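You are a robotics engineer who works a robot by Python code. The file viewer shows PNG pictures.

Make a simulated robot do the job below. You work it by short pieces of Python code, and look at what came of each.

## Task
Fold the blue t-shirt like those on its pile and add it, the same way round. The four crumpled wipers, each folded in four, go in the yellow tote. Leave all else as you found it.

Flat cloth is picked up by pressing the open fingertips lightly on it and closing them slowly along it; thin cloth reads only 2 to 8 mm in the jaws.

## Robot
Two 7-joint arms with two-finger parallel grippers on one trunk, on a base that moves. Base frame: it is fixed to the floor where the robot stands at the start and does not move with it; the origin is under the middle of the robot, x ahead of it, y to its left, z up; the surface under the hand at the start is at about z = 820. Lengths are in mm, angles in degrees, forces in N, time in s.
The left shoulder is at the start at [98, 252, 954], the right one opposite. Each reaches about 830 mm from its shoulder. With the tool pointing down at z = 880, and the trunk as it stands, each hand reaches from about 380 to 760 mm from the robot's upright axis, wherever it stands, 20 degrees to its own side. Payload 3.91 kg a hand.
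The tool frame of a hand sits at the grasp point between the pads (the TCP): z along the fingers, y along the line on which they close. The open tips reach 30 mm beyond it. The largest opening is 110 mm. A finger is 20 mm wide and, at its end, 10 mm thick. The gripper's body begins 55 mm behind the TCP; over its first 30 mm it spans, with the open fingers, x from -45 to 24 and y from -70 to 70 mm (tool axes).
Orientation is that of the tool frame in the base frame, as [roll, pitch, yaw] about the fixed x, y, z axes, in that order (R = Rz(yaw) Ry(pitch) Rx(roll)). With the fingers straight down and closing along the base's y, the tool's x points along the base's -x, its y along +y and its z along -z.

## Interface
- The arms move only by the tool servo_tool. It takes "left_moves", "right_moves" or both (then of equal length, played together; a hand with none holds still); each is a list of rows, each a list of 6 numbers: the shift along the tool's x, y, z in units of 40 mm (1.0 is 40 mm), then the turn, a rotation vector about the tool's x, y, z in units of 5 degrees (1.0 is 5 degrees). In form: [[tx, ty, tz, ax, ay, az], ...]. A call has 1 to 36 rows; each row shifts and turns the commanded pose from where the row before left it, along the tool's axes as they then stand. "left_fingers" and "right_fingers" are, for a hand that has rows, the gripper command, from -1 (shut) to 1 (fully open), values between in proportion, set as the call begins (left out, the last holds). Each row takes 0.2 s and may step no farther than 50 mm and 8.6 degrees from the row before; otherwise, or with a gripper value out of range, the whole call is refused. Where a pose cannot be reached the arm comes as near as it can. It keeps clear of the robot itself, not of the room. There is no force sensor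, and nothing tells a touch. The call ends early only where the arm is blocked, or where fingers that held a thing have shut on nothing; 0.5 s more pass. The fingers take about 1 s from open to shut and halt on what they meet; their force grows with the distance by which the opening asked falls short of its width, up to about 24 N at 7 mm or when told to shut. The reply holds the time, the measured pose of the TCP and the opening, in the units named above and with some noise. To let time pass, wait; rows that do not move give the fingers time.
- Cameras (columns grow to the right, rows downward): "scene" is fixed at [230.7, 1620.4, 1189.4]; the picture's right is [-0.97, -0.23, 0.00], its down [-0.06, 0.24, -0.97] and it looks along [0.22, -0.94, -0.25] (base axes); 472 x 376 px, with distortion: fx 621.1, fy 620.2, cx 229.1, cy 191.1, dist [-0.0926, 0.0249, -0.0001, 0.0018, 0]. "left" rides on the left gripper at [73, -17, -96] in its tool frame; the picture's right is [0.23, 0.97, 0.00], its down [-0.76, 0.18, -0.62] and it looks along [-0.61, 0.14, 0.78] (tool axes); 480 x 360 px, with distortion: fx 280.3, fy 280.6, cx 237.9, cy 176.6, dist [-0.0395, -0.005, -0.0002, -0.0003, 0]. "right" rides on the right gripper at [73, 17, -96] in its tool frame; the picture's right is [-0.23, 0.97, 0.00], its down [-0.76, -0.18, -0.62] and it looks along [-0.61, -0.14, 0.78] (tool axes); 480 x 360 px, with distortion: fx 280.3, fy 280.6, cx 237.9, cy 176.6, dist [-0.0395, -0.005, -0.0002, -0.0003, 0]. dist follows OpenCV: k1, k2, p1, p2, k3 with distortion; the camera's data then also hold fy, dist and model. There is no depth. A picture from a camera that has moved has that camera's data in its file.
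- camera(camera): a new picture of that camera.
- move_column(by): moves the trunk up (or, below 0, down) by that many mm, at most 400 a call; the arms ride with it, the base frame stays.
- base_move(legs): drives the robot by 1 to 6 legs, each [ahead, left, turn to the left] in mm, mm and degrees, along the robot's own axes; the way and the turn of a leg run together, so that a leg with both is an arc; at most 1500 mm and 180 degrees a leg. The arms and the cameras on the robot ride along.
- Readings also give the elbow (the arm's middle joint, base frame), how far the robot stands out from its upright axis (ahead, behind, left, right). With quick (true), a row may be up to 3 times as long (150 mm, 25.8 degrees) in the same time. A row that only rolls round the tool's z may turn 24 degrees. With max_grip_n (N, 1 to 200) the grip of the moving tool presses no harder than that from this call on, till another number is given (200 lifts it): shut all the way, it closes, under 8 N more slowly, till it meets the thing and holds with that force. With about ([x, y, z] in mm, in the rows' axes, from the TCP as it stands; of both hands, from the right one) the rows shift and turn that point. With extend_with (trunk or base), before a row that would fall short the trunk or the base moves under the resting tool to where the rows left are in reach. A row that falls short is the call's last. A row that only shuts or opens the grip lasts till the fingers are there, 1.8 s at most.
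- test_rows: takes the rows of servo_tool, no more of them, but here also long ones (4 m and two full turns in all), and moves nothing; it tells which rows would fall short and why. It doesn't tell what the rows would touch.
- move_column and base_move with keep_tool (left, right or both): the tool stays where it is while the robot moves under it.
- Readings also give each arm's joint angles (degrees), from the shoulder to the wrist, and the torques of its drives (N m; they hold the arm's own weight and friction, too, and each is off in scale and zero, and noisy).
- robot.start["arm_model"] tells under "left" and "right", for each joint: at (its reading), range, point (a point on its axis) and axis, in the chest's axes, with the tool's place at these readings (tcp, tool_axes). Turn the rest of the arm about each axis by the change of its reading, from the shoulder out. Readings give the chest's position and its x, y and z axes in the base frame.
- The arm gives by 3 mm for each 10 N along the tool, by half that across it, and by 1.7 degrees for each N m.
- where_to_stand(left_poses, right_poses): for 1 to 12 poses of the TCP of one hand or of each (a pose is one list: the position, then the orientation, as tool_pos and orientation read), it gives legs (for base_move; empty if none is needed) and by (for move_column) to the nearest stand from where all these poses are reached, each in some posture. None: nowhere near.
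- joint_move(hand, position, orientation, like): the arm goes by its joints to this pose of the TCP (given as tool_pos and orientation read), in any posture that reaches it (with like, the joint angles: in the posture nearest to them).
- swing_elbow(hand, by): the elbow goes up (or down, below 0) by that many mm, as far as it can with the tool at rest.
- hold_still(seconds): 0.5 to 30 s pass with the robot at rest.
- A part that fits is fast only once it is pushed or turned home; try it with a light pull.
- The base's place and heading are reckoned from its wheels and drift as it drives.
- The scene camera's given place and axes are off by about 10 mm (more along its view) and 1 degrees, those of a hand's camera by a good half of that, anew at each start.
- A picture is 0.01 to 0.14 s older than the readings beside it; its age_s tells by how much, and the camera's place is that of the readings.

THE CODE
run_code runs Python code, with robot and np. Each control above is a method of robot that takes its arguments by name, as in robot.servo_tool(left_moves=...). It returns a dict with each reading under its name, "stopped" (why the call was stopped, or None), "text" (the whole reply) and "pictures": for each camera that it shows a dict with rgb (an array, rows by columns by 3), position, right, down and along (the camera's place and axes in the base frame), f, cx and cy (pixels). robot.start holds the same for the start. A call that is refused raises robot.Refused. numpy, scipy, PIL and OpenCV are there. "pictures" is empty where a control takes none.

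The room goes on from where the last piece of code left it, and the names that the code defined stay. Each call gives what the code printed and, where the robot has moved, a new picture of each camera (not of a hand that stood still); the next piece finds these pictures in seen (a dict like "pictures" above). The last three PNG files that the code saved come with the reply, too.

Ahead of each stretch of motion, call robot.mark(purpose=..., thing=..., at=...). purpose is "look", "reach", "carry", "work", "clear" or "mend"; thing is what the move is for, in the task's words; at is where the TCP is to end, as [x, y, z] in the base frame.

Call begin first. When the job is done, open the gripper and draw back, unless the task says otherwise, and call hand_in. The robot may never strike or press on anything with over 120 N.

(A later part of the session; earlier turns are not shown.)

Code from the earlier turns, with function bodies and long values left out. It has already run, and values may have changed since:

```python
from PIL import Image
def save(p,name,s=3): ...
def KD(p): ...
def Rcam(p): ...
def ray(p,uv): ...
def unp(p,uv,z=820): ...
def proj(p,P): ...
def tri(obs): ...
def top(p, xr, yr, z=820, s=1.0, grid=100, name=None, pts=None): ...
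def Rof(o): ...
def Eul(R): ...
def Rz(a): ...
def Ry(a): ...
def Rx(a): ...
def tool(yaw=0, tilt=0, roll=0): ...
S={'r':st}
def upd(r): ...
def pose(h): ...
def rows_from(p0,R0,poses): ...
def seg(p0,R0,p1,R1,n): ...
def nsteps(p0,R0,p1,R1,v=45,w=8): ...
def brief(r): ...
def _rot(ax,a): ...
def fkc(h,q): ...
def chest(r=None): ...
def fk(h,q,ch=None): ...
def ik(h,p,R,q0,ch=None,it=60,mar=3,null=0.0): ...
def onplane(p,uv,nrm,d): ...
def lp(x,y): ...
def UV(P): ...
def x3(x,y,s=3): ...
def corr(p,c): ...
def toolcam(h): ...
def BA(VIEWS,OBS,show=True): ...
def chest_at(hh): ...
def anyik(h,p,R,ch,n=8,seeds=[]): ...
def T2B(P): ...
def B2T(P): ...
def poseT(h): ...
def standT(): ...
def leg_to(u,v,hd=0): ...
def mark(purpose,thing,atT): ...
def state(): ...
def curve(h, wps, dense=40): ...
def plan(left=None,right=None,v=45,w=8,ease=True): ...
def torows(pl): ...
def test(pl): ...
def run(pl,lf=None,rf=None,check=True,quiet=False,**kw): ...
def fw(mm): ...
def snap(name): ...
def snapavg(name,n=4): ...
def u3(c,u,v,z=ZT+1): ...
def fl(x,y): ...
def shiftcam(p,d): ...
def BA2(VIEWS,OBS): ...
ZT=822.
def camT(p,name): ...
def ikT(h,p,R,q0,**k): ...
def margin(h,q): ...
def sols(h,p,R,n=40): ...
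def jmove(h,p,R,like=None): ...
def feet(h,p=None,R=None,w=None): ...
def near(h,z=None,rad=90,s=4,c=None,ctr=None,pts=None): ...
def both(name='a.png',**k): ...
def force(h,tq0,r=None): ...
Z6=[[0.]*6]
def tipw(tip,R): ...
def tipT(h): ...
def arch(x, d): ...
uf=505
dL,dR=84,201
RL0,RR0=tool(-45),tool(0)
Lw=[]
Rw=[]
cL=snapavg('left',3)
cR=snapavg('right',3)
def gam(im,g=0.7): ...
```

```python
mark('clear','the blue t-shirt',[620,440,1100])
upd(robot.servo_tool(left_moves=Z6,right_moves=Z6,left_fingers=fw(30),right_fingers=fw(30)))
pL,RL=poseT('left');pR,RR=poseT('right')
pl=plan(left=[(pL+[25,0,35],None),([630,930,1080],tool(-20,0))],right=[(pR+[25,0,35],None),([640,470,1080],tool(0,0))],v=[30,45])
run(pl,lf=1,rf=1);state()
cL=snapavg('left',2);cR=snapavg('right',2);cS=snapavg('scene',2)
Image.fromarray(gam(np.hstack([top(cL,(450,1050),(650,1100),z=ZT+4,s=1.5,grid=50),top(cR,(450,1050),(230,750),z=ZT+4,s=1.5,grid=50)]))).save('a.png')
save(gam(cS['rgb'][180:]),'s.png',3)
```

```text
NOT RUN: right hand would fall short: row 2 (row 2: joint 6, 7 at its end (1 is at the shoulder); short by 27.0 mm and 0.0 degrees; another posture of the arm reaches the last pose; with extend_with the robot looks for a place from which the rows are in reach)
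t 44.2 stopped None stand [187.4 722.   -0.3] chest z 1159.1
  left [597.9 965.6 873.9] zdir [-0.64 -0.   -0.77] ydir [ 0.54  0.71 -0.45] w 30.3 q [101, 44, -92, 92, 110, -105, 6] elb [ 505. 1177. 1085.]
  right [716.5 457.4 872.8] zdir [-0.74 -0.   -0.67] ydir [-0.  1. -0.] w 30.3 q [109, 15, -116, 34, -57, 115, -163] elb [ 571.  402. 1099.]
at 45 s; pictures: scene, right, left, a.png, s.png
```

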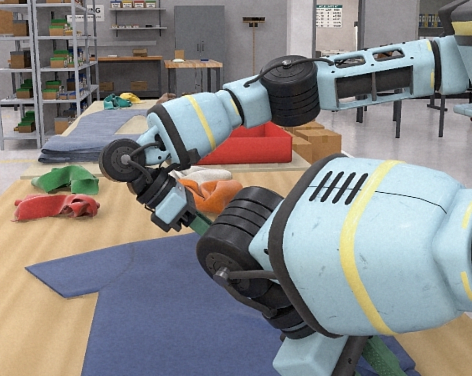

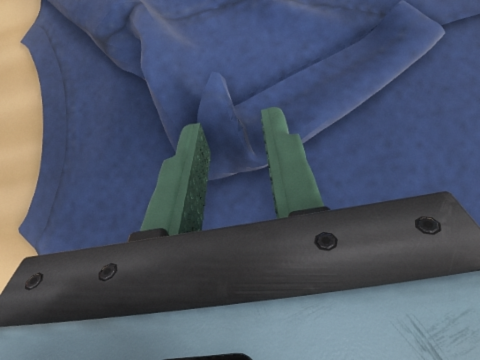

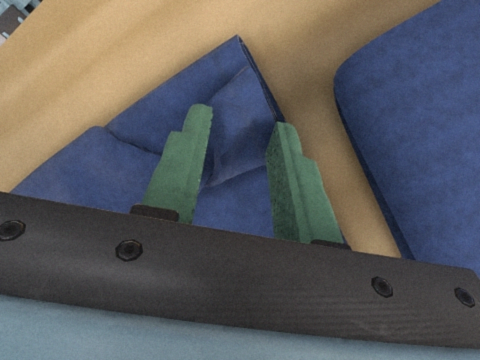

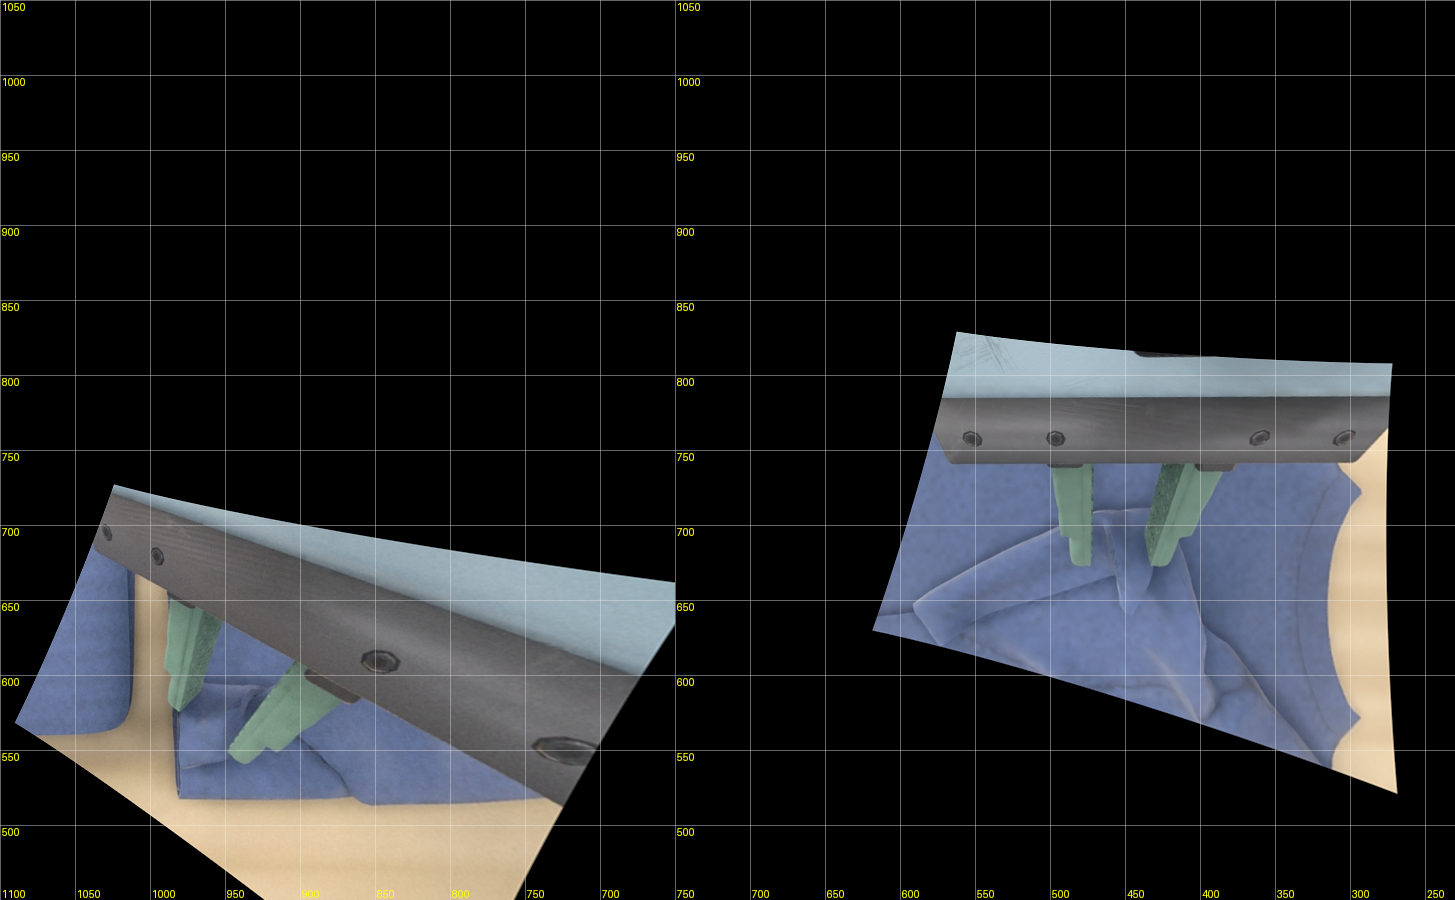

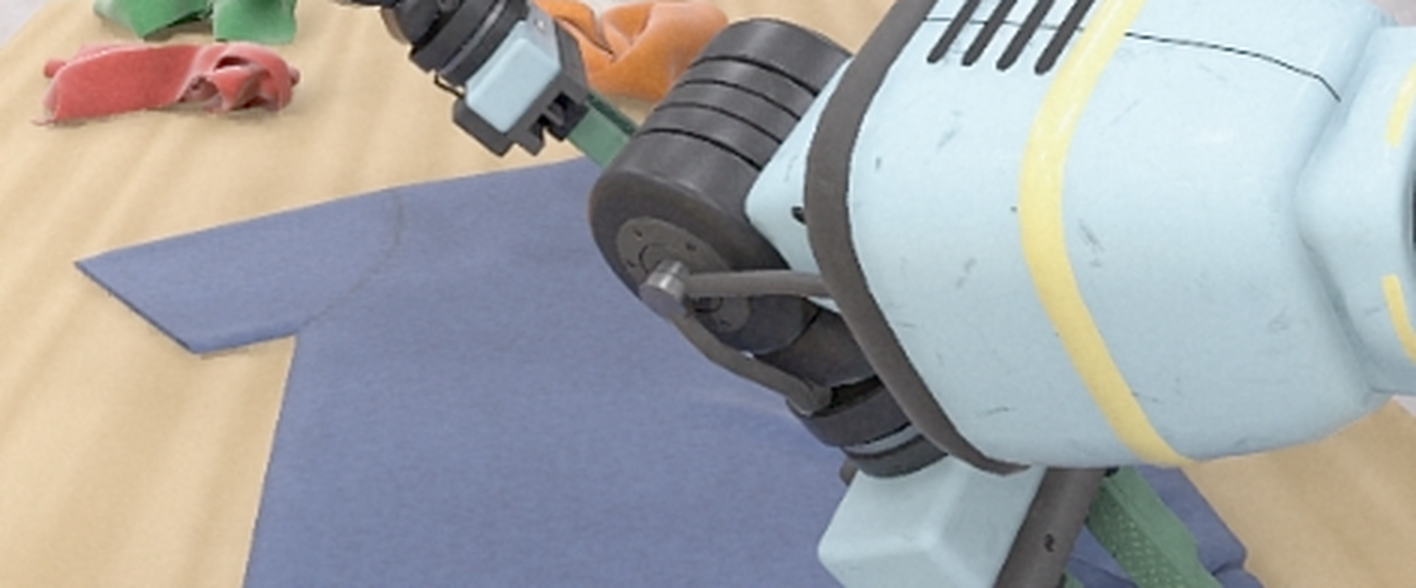

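```python
pl=plan(left=[tipw(tipT('left')+[5,0,35],Ry(30)@RL0),([560,880,1060],tool(-40,0))],right=[tipw(tipT('right')+[0,0,35],Ry(36)@RR0),([560,470,1070],tool(0,0))],v=[30,45])
run(pl,lf=1,rf=1);state()
cL=snapavg('left',2);cR=snapavg('right',2);cS=snapavg('scene',2)
Image.fromarray(gam(np.hstack([top(cL,(450,950),(600,1050),z=ZT+4,s=1.5,grid=50),top(cR,(450,950),(230,750),z=ZT+4,s=1.5,grid=50)]))).save('a.png')
save(gam(cS['rgb'][180:]),'s.png',3)
```

```text
left err [ 0.4 -0.8 -0.2] 0.4; right err [-0.3 -0.3 -0.7] 0.4; rows 9
t 46.8 stopped None stand [187.4 722.   -0.3] chest z 1159.2
  left [ 560.4  879.2 1059.8] zdir [-0.01  0.   -1.  ] ydir [ 0.64  0.77 -0.  ] w 109.8 q [124, 44, -80, 127, 105, -99, 46] elb [ 509. 1177. 1194.]
  right [ 559.7  469.7 1069.3] zdir [ 0.  0. -1.] ydir [0.01 1.   0.  ] w 110.1 q [150, 58, -108, 129, -69, 88, -113] elb [ 414.  196. 1256.]
at 47 s; pictures: scene, right, left, a.png, s.png
```

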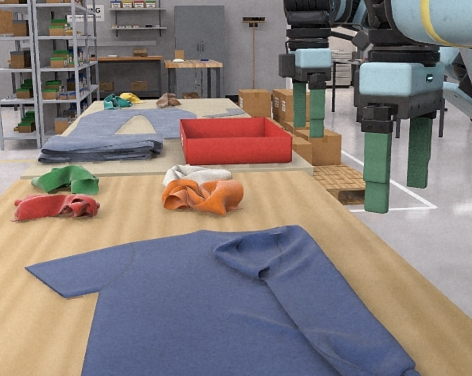

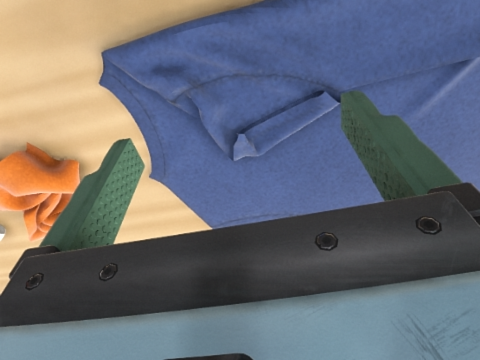

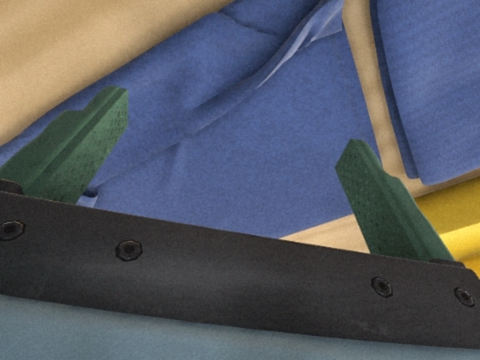

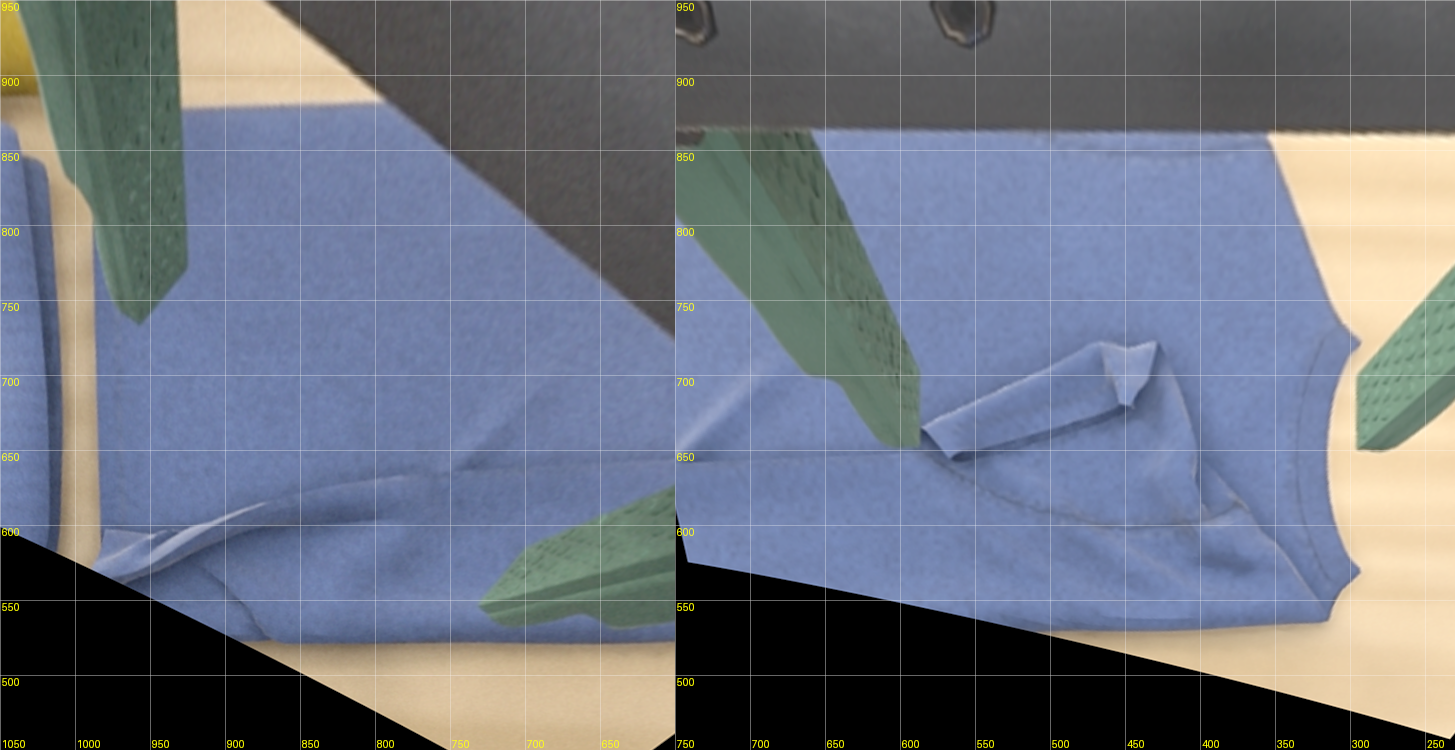

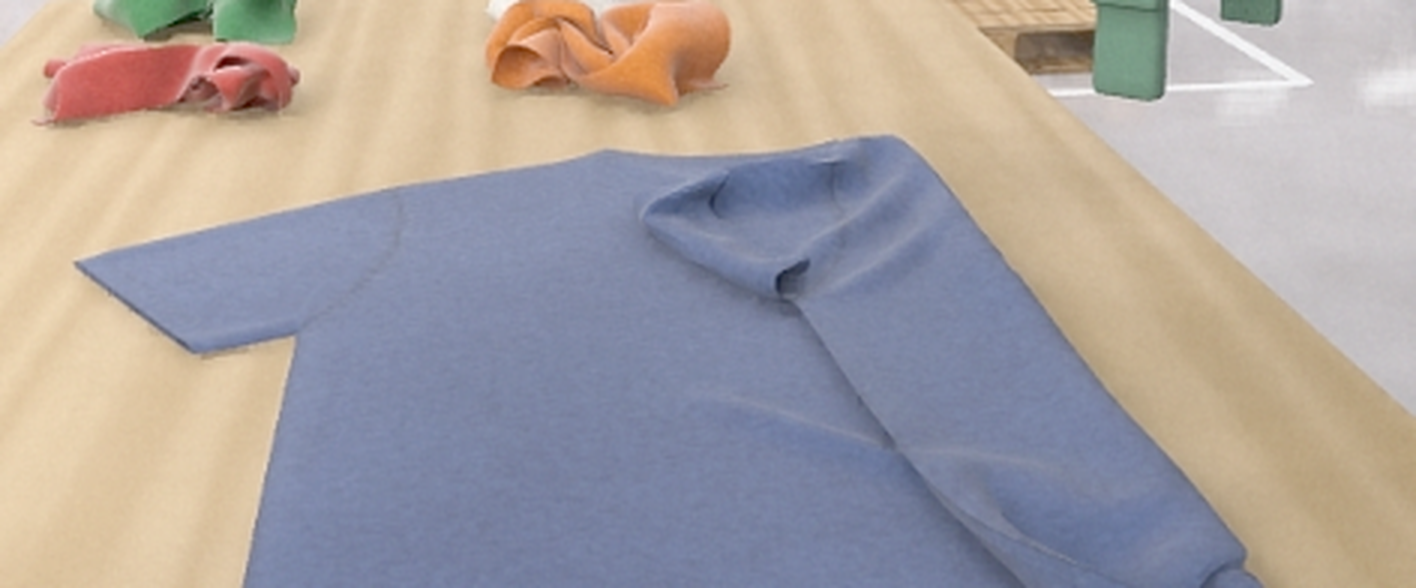

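```python
mark('reach','the blue t-shirt',[1000,470,853])
upd(robot.base_move(legs=[leg_to(320,722,0)]));state()
pl=plan(left=[([850,965,1000],tool(-80)),([855,972,935],tool(-90))],right=[([960,475,980],tool(-80)),([995,472,915],tool(-90))])
run(pl,lf=fw(32),rf=fw(32));state()
both(rad=90)
```

```text
t 48.6 stopped None stand [313.1 717.6  -0.3] chest z 1159.3
  left [ 685.3  879.3 1059.6] zdir [-0.  0. -1.] ydir [ 0.64  0.77 -0.  ] w 109.8 q [124, 44, -80, 127, 105, -99, 46] elb [ 633. 1178. 1194.]
  right [ 686.9  469.6 1069.3] zdir [-0.    0.01 -1.  ] ydir [0.   1.   0.01] w 110.1 q [150, 58, -108, 129, -69, 88, -113] elb [ 543.  196. 1256.]
left err [0.8 0.2 0. ] 0.2; right err [ 0.2 -0.9 -0.3] 0.2; rows 13
t 51.8 stopped None stand [313.3 717.5  -0.3] chest z 1158.3
  left [855.8 972.2 935. ] zdir [-0.  0. -1.] ydir [ 1. -0. -0.] w 31.8 q [110, 45, -87, 94, 86, -90, -41] elb [ 632. 1184. 1128.]
  right [995.2 471.1 914.7] zdir [ 0.  0. -1.] ydir [ 1. -0.  0.] w 32.1 q [119, 17, -114, 40, -70, 78, -70] elb [ 701.  394. 1158.]
at 52 s; pictures: scene, right, left, a.png
```

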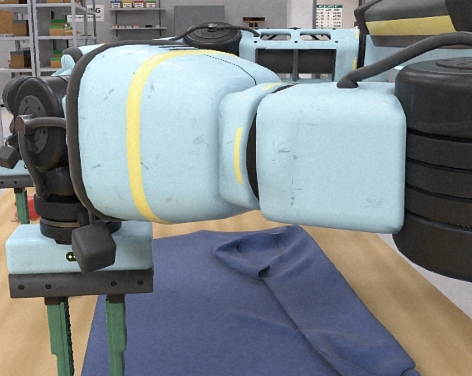

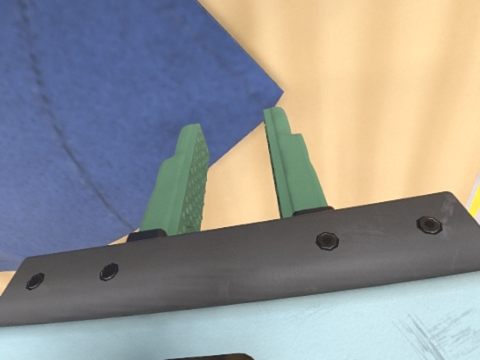

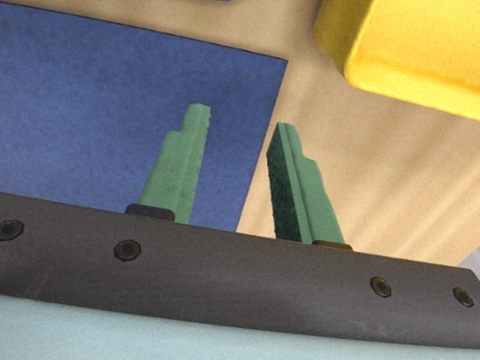

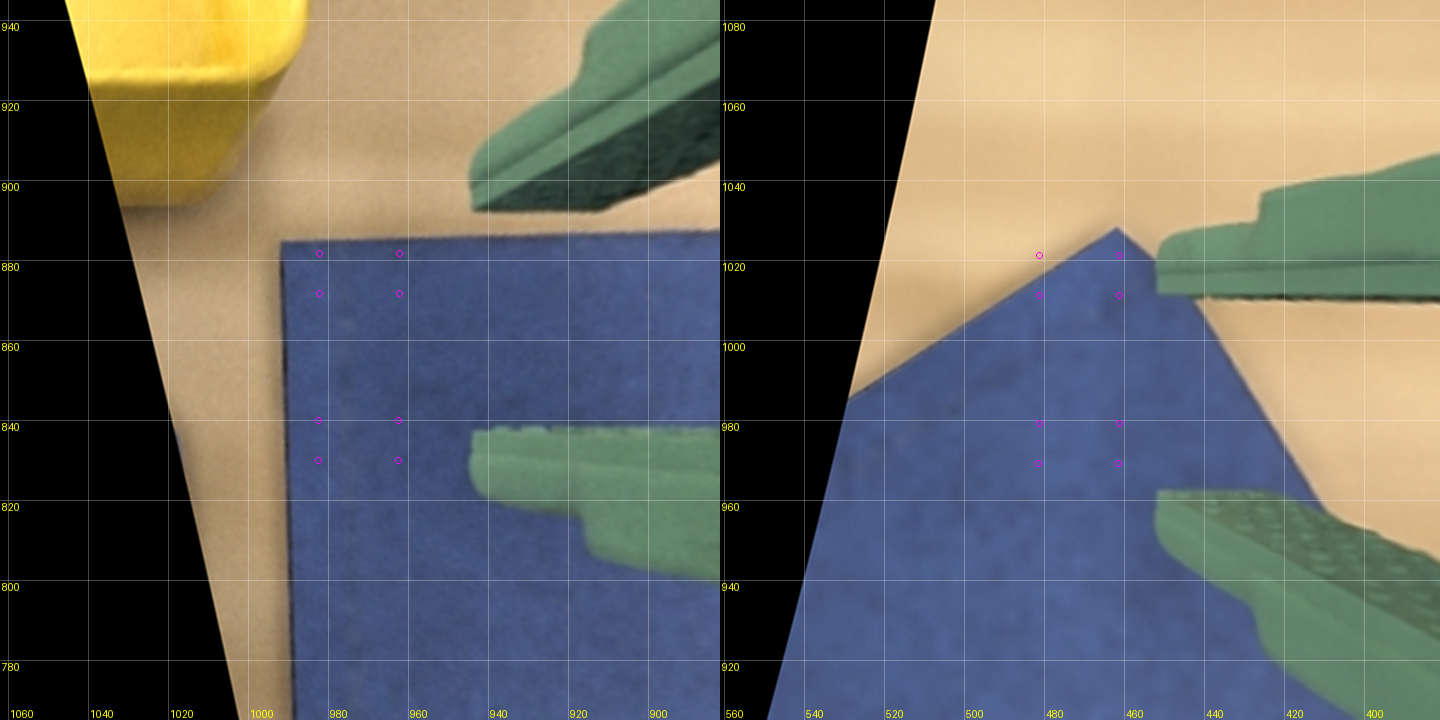

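```python
def touch(tg,z0,want=1.5,step=2.5,maxn=4,v=25,via=None,lf=None,rf=None):
    # tg: {hand:(xy,R)} tip position; lowers until the arm gives by `want` mm
    z=dict(z0);wp={h:(via[h] if via else [])+[tipw([*tg[h][0],z[h]+14],tg[h][1]),tipw([*tg[h][0],z[h]],tg[h][1])] for h in tg}
    n=len(next(iter(wp.values())))
    if not run(plan(**wp,v=[45]*(n-2)+[v,10]),quiet=True,lf=lf,rf=rf): return None
    for i in range(maxn):
        d={h:tipT(h)[2]-z[h] for h in tg};print('give',{h:round(x,1) for h,x in d.items()},'tip z',{h:round(tipT(h)[2],1) for h in tg})
        todo=[h for h in tg if d[h]<want]
        if not todo:break
        rw={}
        for h in todo:
            R=poseT(h)[1];rw[h+'_moves']=[[float(x) for x in np.r_[R.T@[0,0,-step]/40,0,0,0]]];z[h]-=step
        upd(robot.servo_tool(**rw))
    return z
def pinch(hs,n=7):
    kw={}
    for h in hs: kw[h+'_moves']=Z6;kw[h+'_fingers']=-1
    r=upd(robot.servo_tool(**kw,max_grip_n=n));print('pinch',{h:r[h+'_grip_width'] for h in hs},r['stopped'],r['t'])
gL=np.array([861,978.]);gR=np.array([1002,463.])
z=touch({'left':(gL,tool(-90)),'right':(gR,tool(-90))},{'left':821,'right':822})
if z:
    mark('work','the blue t-shirt',[*gR,853]);pinch(['left','right']);state()
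```

```text
give {'left': np.float64(2.1), 'right': np.float64(5.0)} tip z {'left': np.float64(823.1), 'right': np.float64(827.0)}
pinch {'left': 6.9, 'right': 3.0} None 55.8
t 55.8 stopped None stand [313.4 717.5  -0.3] chest z 1158.4
  left [860.1 977.4 853.2] zdir [ 0. -0. -1.] ydir [1. 0. 0.] w 6.9 q [102, 44, -88, 90, 80, -82, -43] elb [ 630. 1178. 1089.]
  right [1002.5  463.7  857. ] zdir [ 0.01 -0.   -1.  ] ydir [1.   0.   0.01] w 3.0 q [111, 12, -113, 27, -70, 75, -77] elb [ 705.  423. 1113.]
at 56 s; pictures: scene, right, left
```

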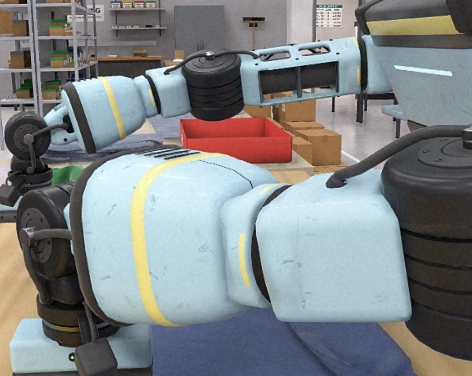

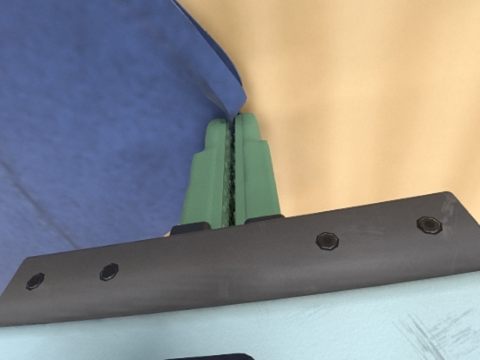

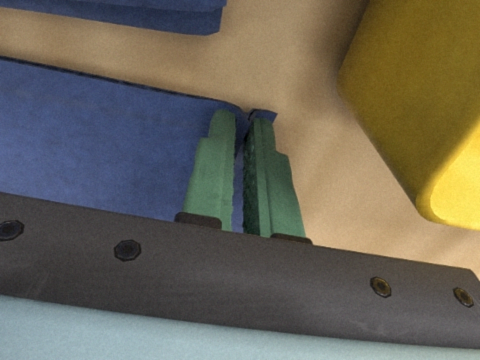

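```python
ufL,ufR=805,818;dL,dR=52,182
R90=tool(-90)
Lw=[];Rw=[]
for f in (0.8,0.42,0):
    Lw.append(tipw([ufL+f*dL,977,ZT+6+arch(f*dL,dL)],R90));Rw.append(tipw([ufR+f*dR,466,ZT+4+arch(f*dR,dR)],R90))
mark('work','the blue t-shirt',Rw[-1][0])
if run(plan(left=Lw,right=Rw,v=26),lf=-1,rf=-1,max_grip_n=200):
    upd(robot.base_move(legs=[[-130,0,0]],keep_tool='both'))
state()
cL=snapavg('left',2);cR=snapavg('right',2);cS=snapavg('scene',2)
Image.fromarray(gam(np.hstack([top(cL,(500,950),(750,1050),z=ZT+4,s=1.5,grid=50),top(cR,(500,950),(200,600),z=ZT+4,s=1.5,grid=50)]))).save('a.png')
```

```text
left err [ 1.2  0.2 -1.8] 0.4; right err [ 0.7 -0.4 -3.8] 0.2; rows 11
t 61.8 stopped None stand [184.  718.3  -0.2] chest z 1159.3
  left [804.8 975.2 904.3] zdir [-0.01 -0.   -1.  ] ydir [ 1.   -0.   -0.01] w 6.0 q [108, 34, -87, 68, 85, -87, -55] elb [ 538. 1127. 1114.]
  right [ 814.7  463.8 1019.5] zdir [-0.01 -0.   -1.  ] ydir [ 1.   -0.   -0.01] w 3.0 q [134, 27, -116, 63, -67, 83, -60] elb [ 537.  336. 1236.]
at 63 s; pictures: scene, right, left, a.png
```

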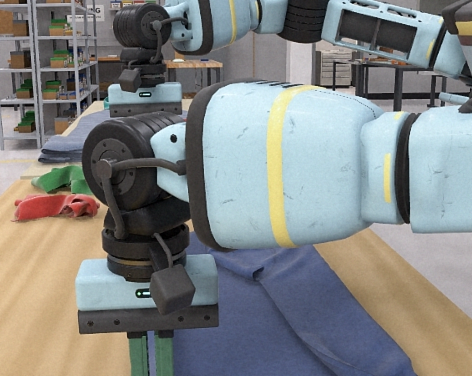

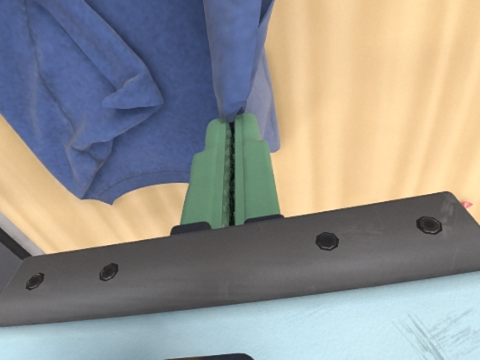

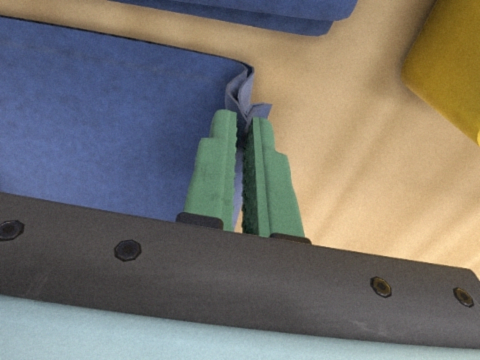

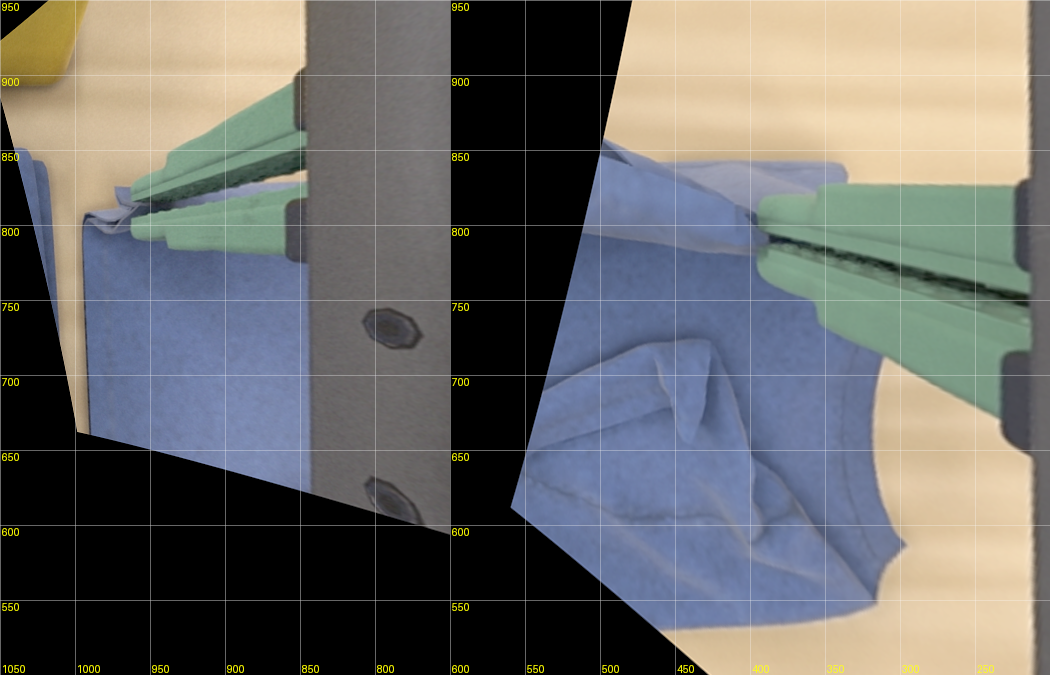

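```python
state()
Lw=[];Rw=[]
for f,a in ((-0.4,8),(-0.72,15)):
    Lw.append(tipw([806+f*50,977,ZT+8+arch(f*52,52)],Ry(-a)@R90));Rw.append(tipw([816+f*178,466,ZT+8+arch(f*dR,dR)],Ry(-a)@R90))
Lw.append(tipw([763,977,ZT+16],Ry(-20)@R90));Rw.append(tipw([650,466,ZT+27],Ry(-20)@R90))
mark('work','the blue t-shirt',Rw[-1][0])
run(plan(left=Lw,right=Rw,v=24));state()
cL=snapavg('left',2);cR=snapavg('right',2)
Image.fromarray(gam(np.hstack([top(cL,(620,900),(850,1050),z=ZT+4,s=2.6,grid=50),top(cR,(550,830),(270,550),z=ZT+6,s=2.6,grid=50)]))).save('a.png')
```

```text
t 61.8 stopped None stand [184.  718.3  -0.2] chest z 1159.3
  left [804.8 975.2 904.3] zdir [-0.01 -0.   -1.  ] ydir [ 1.   -0.   -0.01] w 6.0 q [108, 34, -87, 68, 85, -87, -55] elb [ 538. 1127. 1114.]
  right [ 814.7  463.8 1019.5] zdir [-0.01 -0.   -1.  ] ydir [ 1.   -0.   -0.01] w 3.0 q [134, 27, -116, 63, -67, 83, -60] elb [ 537.  336. 1236.]
left err [ 0.3  0.2 -0.4] 0.2; right err [ 0.4 -0.9  0.3] 0.3; rows 11
t 65.3 stopped None stand [184.1 718.3  -0.2] chest z 1158.6
  left [753.1 977.2 865.8] zdir [ 0.34 -0.   -0.94] ydir [0.94 0.   0.34] w 4.2 q [102, 49, -89, 101, 62, -70, -33] elb [ 480. 1200. 1092.]
  right [640.1 465.1 877.5] zdir [ 0.34  0.   -0.94] ydir [ 0.94 -0.    0.34] w 2.7 q [128, 54, -123, 126, -119, 62, -10] elb [ 453.  210. 1180.]
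at 66 s; pictures: scene, right, left, a.png
```

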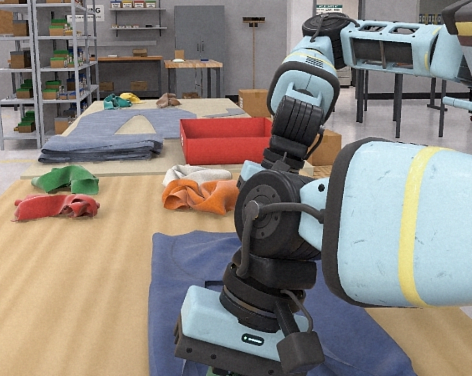

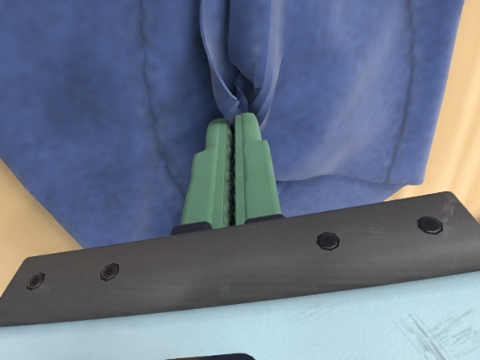

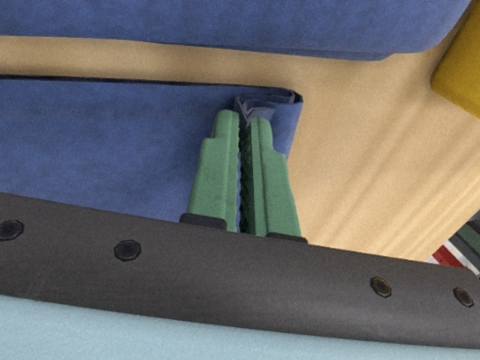

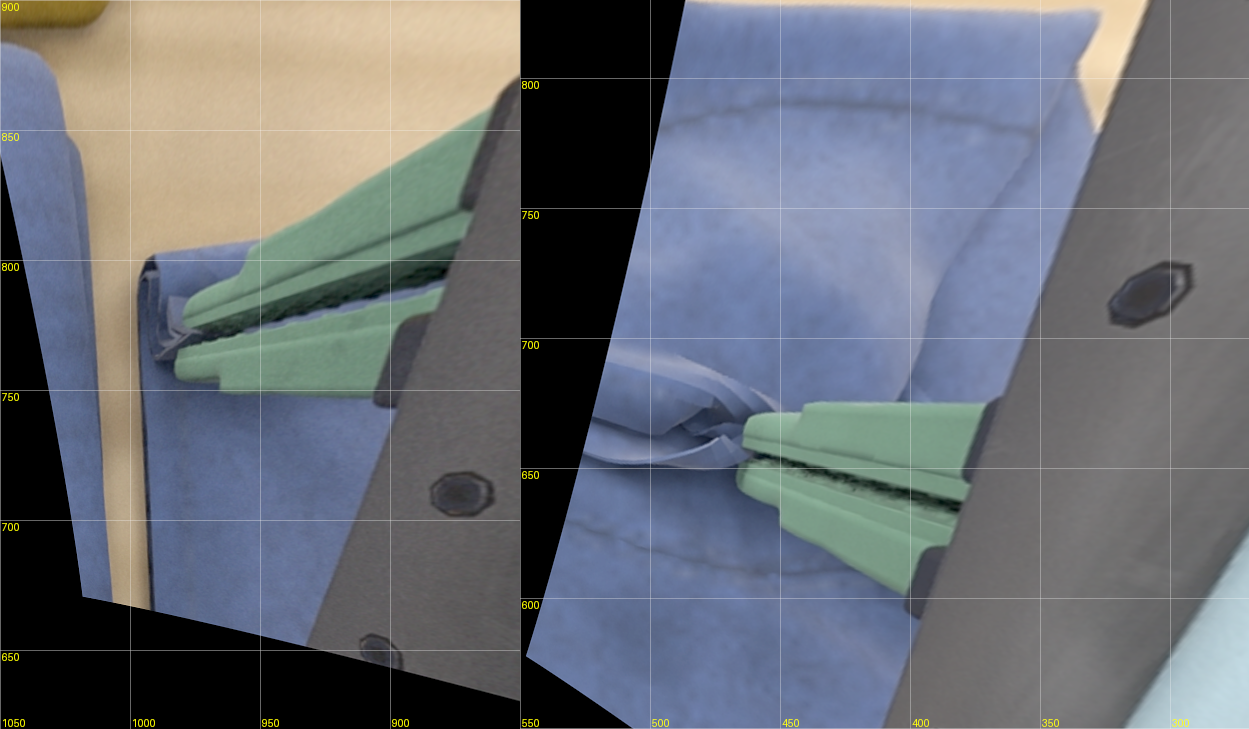

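```python
Rt=Ry(-20)@R90
run(plan(right=[tipw([630,466,ZT+22],Rt)],v=20),check=False)
mark('clear','the blue t-shirt',[560,480,1060])
upd(robot.servo_tool(left_moves=Z6,right_moves=Z6,left_fingers=fw(26),right_fingers=fw(26)))
pl=plan(left=[tipw([722,977,ZT+14],Ry(-10)@R90),tipw([700,975,ZT+50],R90),([640,950,1080],tool(-75))],right=[tipw([590,466,ZT+19],Ry(-10)@R90),tipw([570,466,ZT+55],R90),([580,520,1100],tool(-50))],v=[20,30,45])
run(pl);state()
cL=snapavg('left',2);cR=snapavg('right',2);cS=snapavg('scene',2)
Image.fromarray(gam(np.hstack([top(cL,(450,900),(550,1050),z=ZT+4,s=1.5,grid=50),top(cR,(450,900),(230,650),z=ZT+4,s=1.5,grid=50)]))).save('a.png')
save(gam(cS['rgb'][180:]),'s.png',3)
```

```text
right err [ 0.5  0.4 -0.3] 0.2; rows 2
left err [ 0.  -1.2  0. ] 0.3; right err [-0.9  0.6  0. ] 0.1; rows 10
t 69.9 stopped None stand [184.1 718.3  -0.2] chest z 1158.8
  left [ 640.   948.8 1080. ] zdir [ 0.  0. -1.] ydir [0.97 0.26 0.01] w 26.1 q [123, 50, -79, 111, 101, -104, -11] elb [ 483. 1201. 1189.]
  right [ 579.1  520.6 1100. ] zdir [ 0. -0. -1.] ydir [0.77 0.64 0.  ] w 25.8 q [150, 47, -104, 121, -64, 88, -60] elb [ 449.  241. 1285.]
at 70 s; pictures: scene, right, left, a.png, s.png
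```

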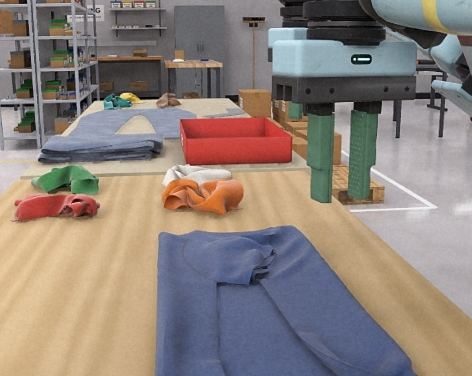

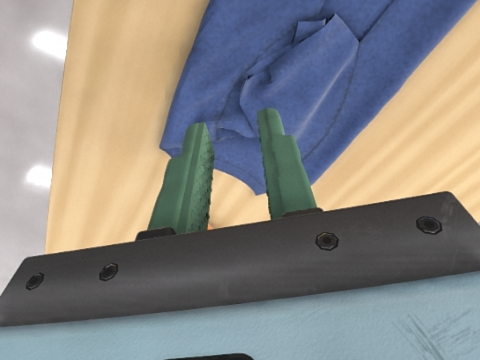

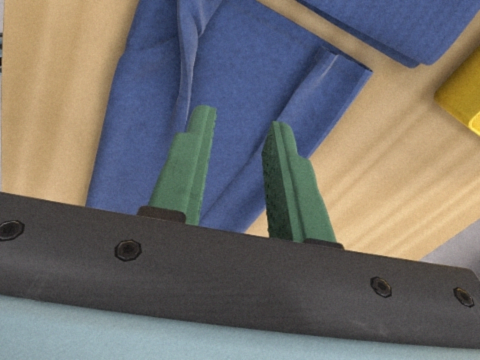

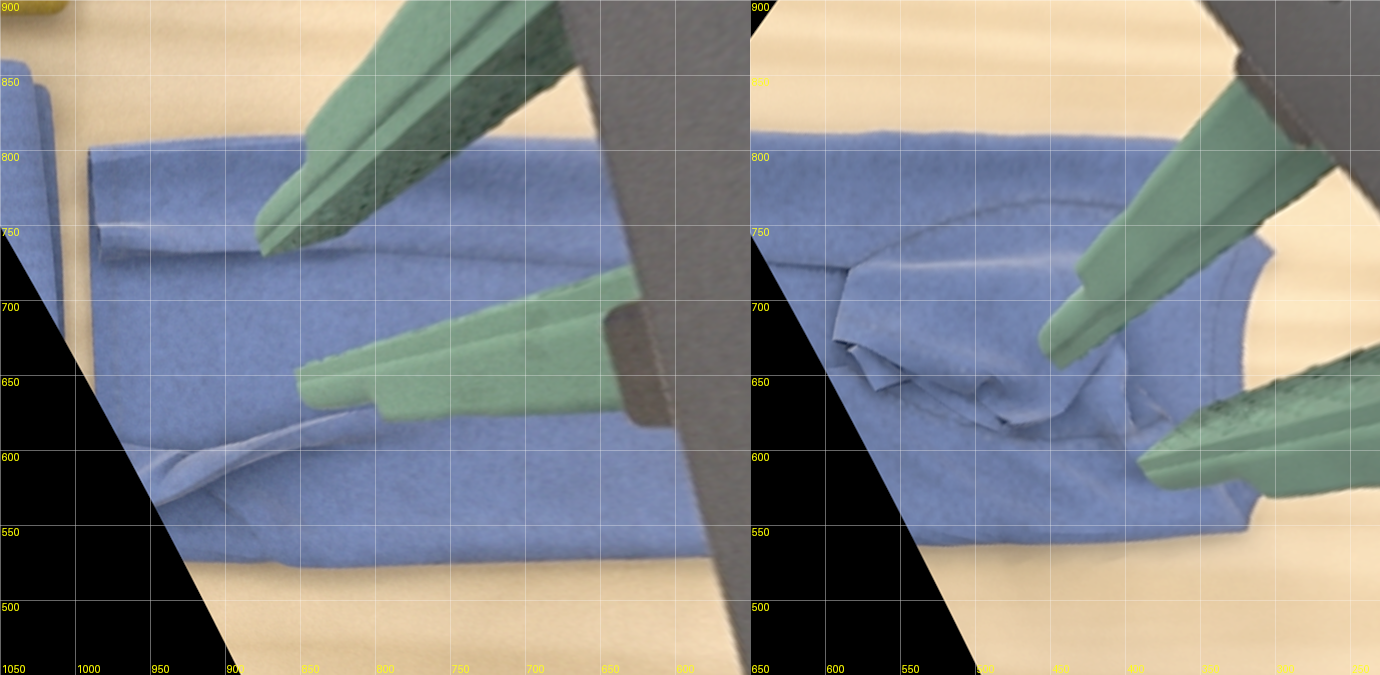

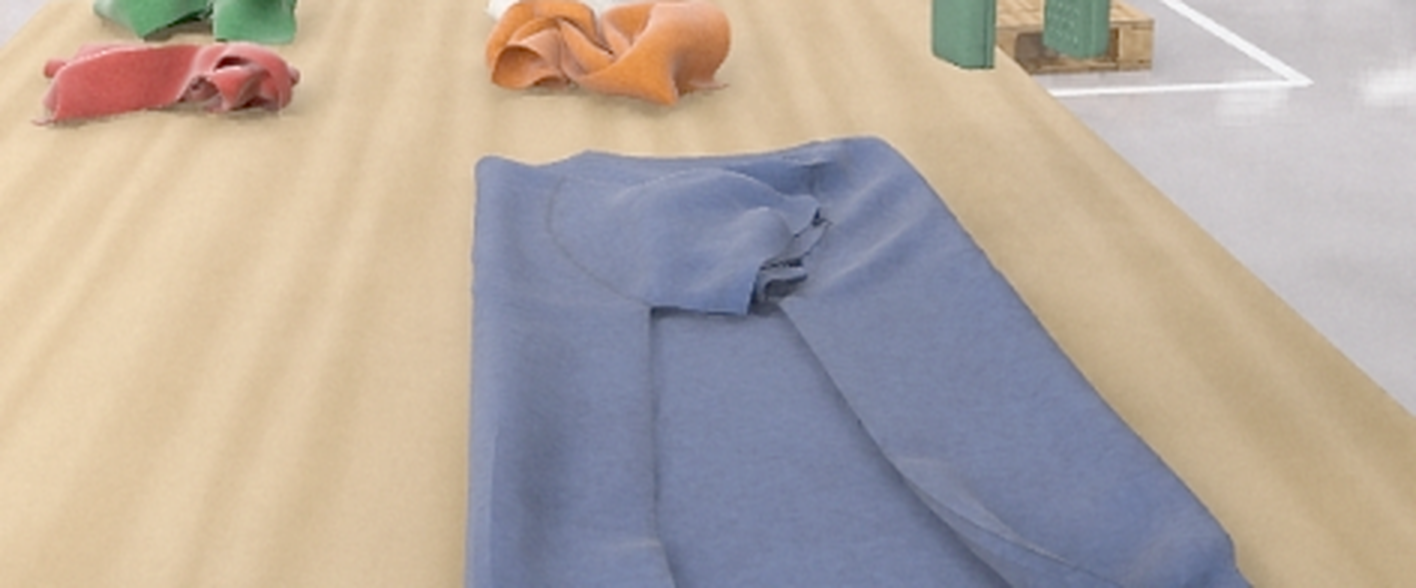

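```python
Rb=Ry(8)@R90
pl=plan(left=[tipw([520,965,ZT+110],Rb),tipw([510,965,ZT+45],Rb)],v=[45,30])
mark('reach','the blue t-shirt',pl['left'][-1][0])
run(pl,lf=fw(12));state()
cL=snapavg('left',3)
save(gam(cL['rgb'][:250]),'l.png',3)
Image.fromarray(gam(near('left',c=cL,z=ZT+6,ctr=[570,930],rad=100))).save('a.png')
```

```text
left err [-0.7  0.4  0.1] 0.6; rows 7
t 71.8 stopped None stand [184.1 718.3  -0.2] chest z 1159.4
  left [513.5 965.4 896.8] zdir [-0.15  0.   -0.99] ydir [ 0.99 -0.   -0.15] w 12.3 q [102, 62, -89, 134, 86, -89, -17] elb [ 424. 1249. 1108.]
  right [ 578.9  520.6 1099.8] zdir [ 0. -0. -1.] ydir [0.77 0.64 0.  ] w 25.8 q [150, 47, -104, 121, -64, 88, -60] elb [ 448.  241. 1285.]
at 72 s; pictures: scene, left, l.png, a.png
```

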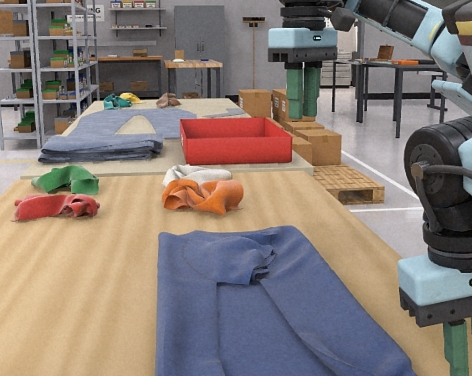

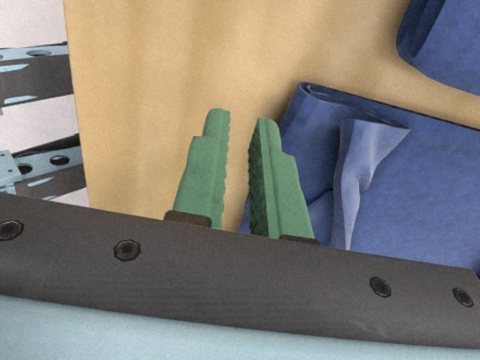

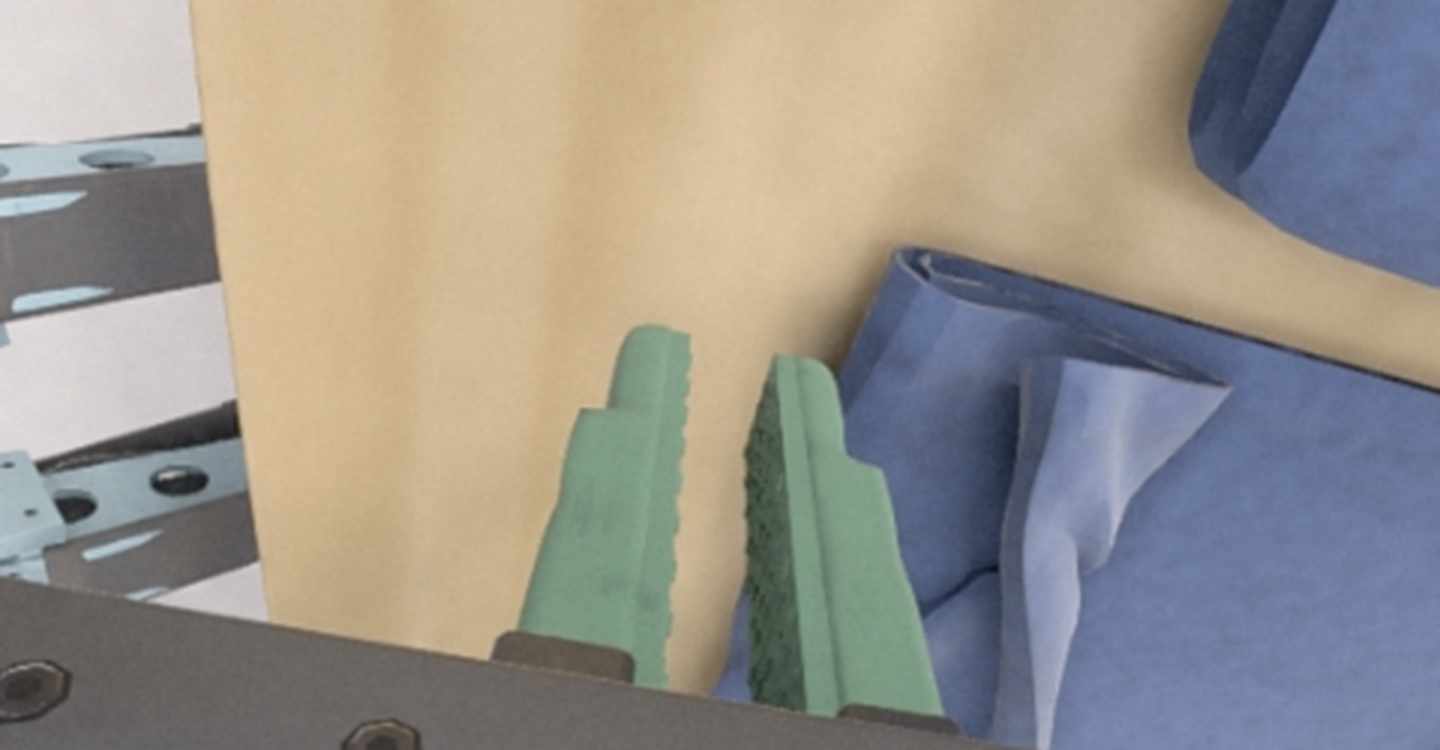

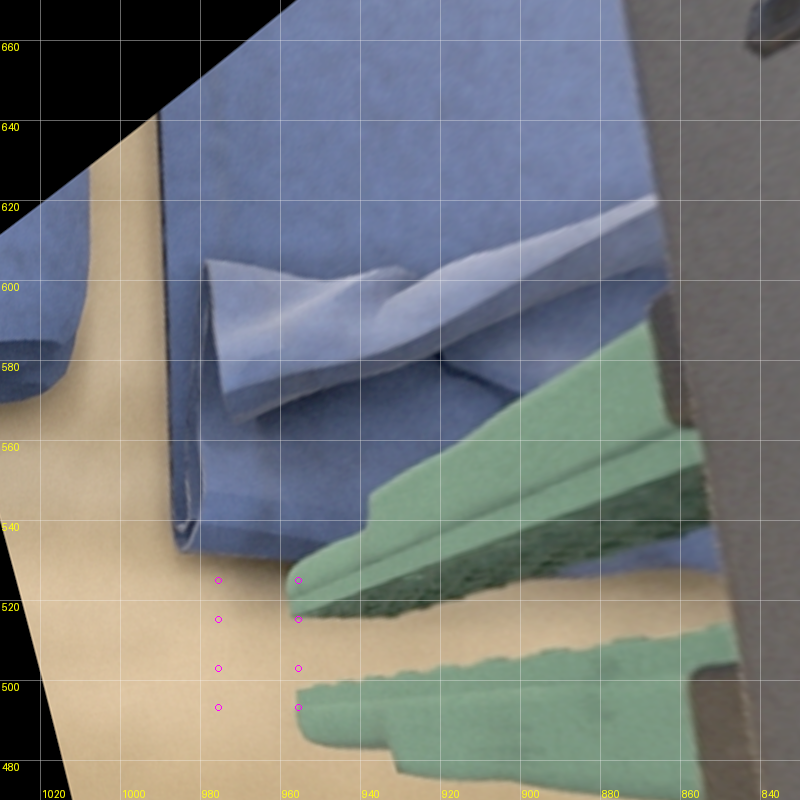

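```python
pl=plan(left=[tipw([535,964,ZT+15],Ry(4)@R90),tipw([580,964,ZT+13],R90),tipw([640,964,ZT+11],R90),tipw([660,960,ZT+60],R90),([620,960,1010],tool(-85))],v=[25,15,15,30,45])
mark('work','the blue t-shirt',[640,964,863])
run(pl);state()
cL=snapavg('left',3)
Image.fromarray(gam(near('left',c=cL,z=ZT+6,ctr=[660,870],rad=170,s=2.2))).save('a.png')
```

```text
left err [-0.2  0.7  1.3] 0.4; rows 14
t 75.1 stopped None stand [184.1 718.3  -0.2] chest z 1160.7
  left [ 619.8  960.7 1011.3] zdir [ 0.01  0.   -1.  ] ydir [1.   0.09 0.01] w 12.3 q [116, 55, -81, 119, 94, -98, -20] elb [ 463. 1224. 1158.]
  right [ 579.3  520.5 1099.4] zdir [ 0. -0. -1.] ydir [0.77 0.64 0.  ] w 25.8 q [150, 47, -104, 121, -65, 88, -60] elb [ 449.  241. 1286.]
at 75 s; pictures: scene, left, a.png
```

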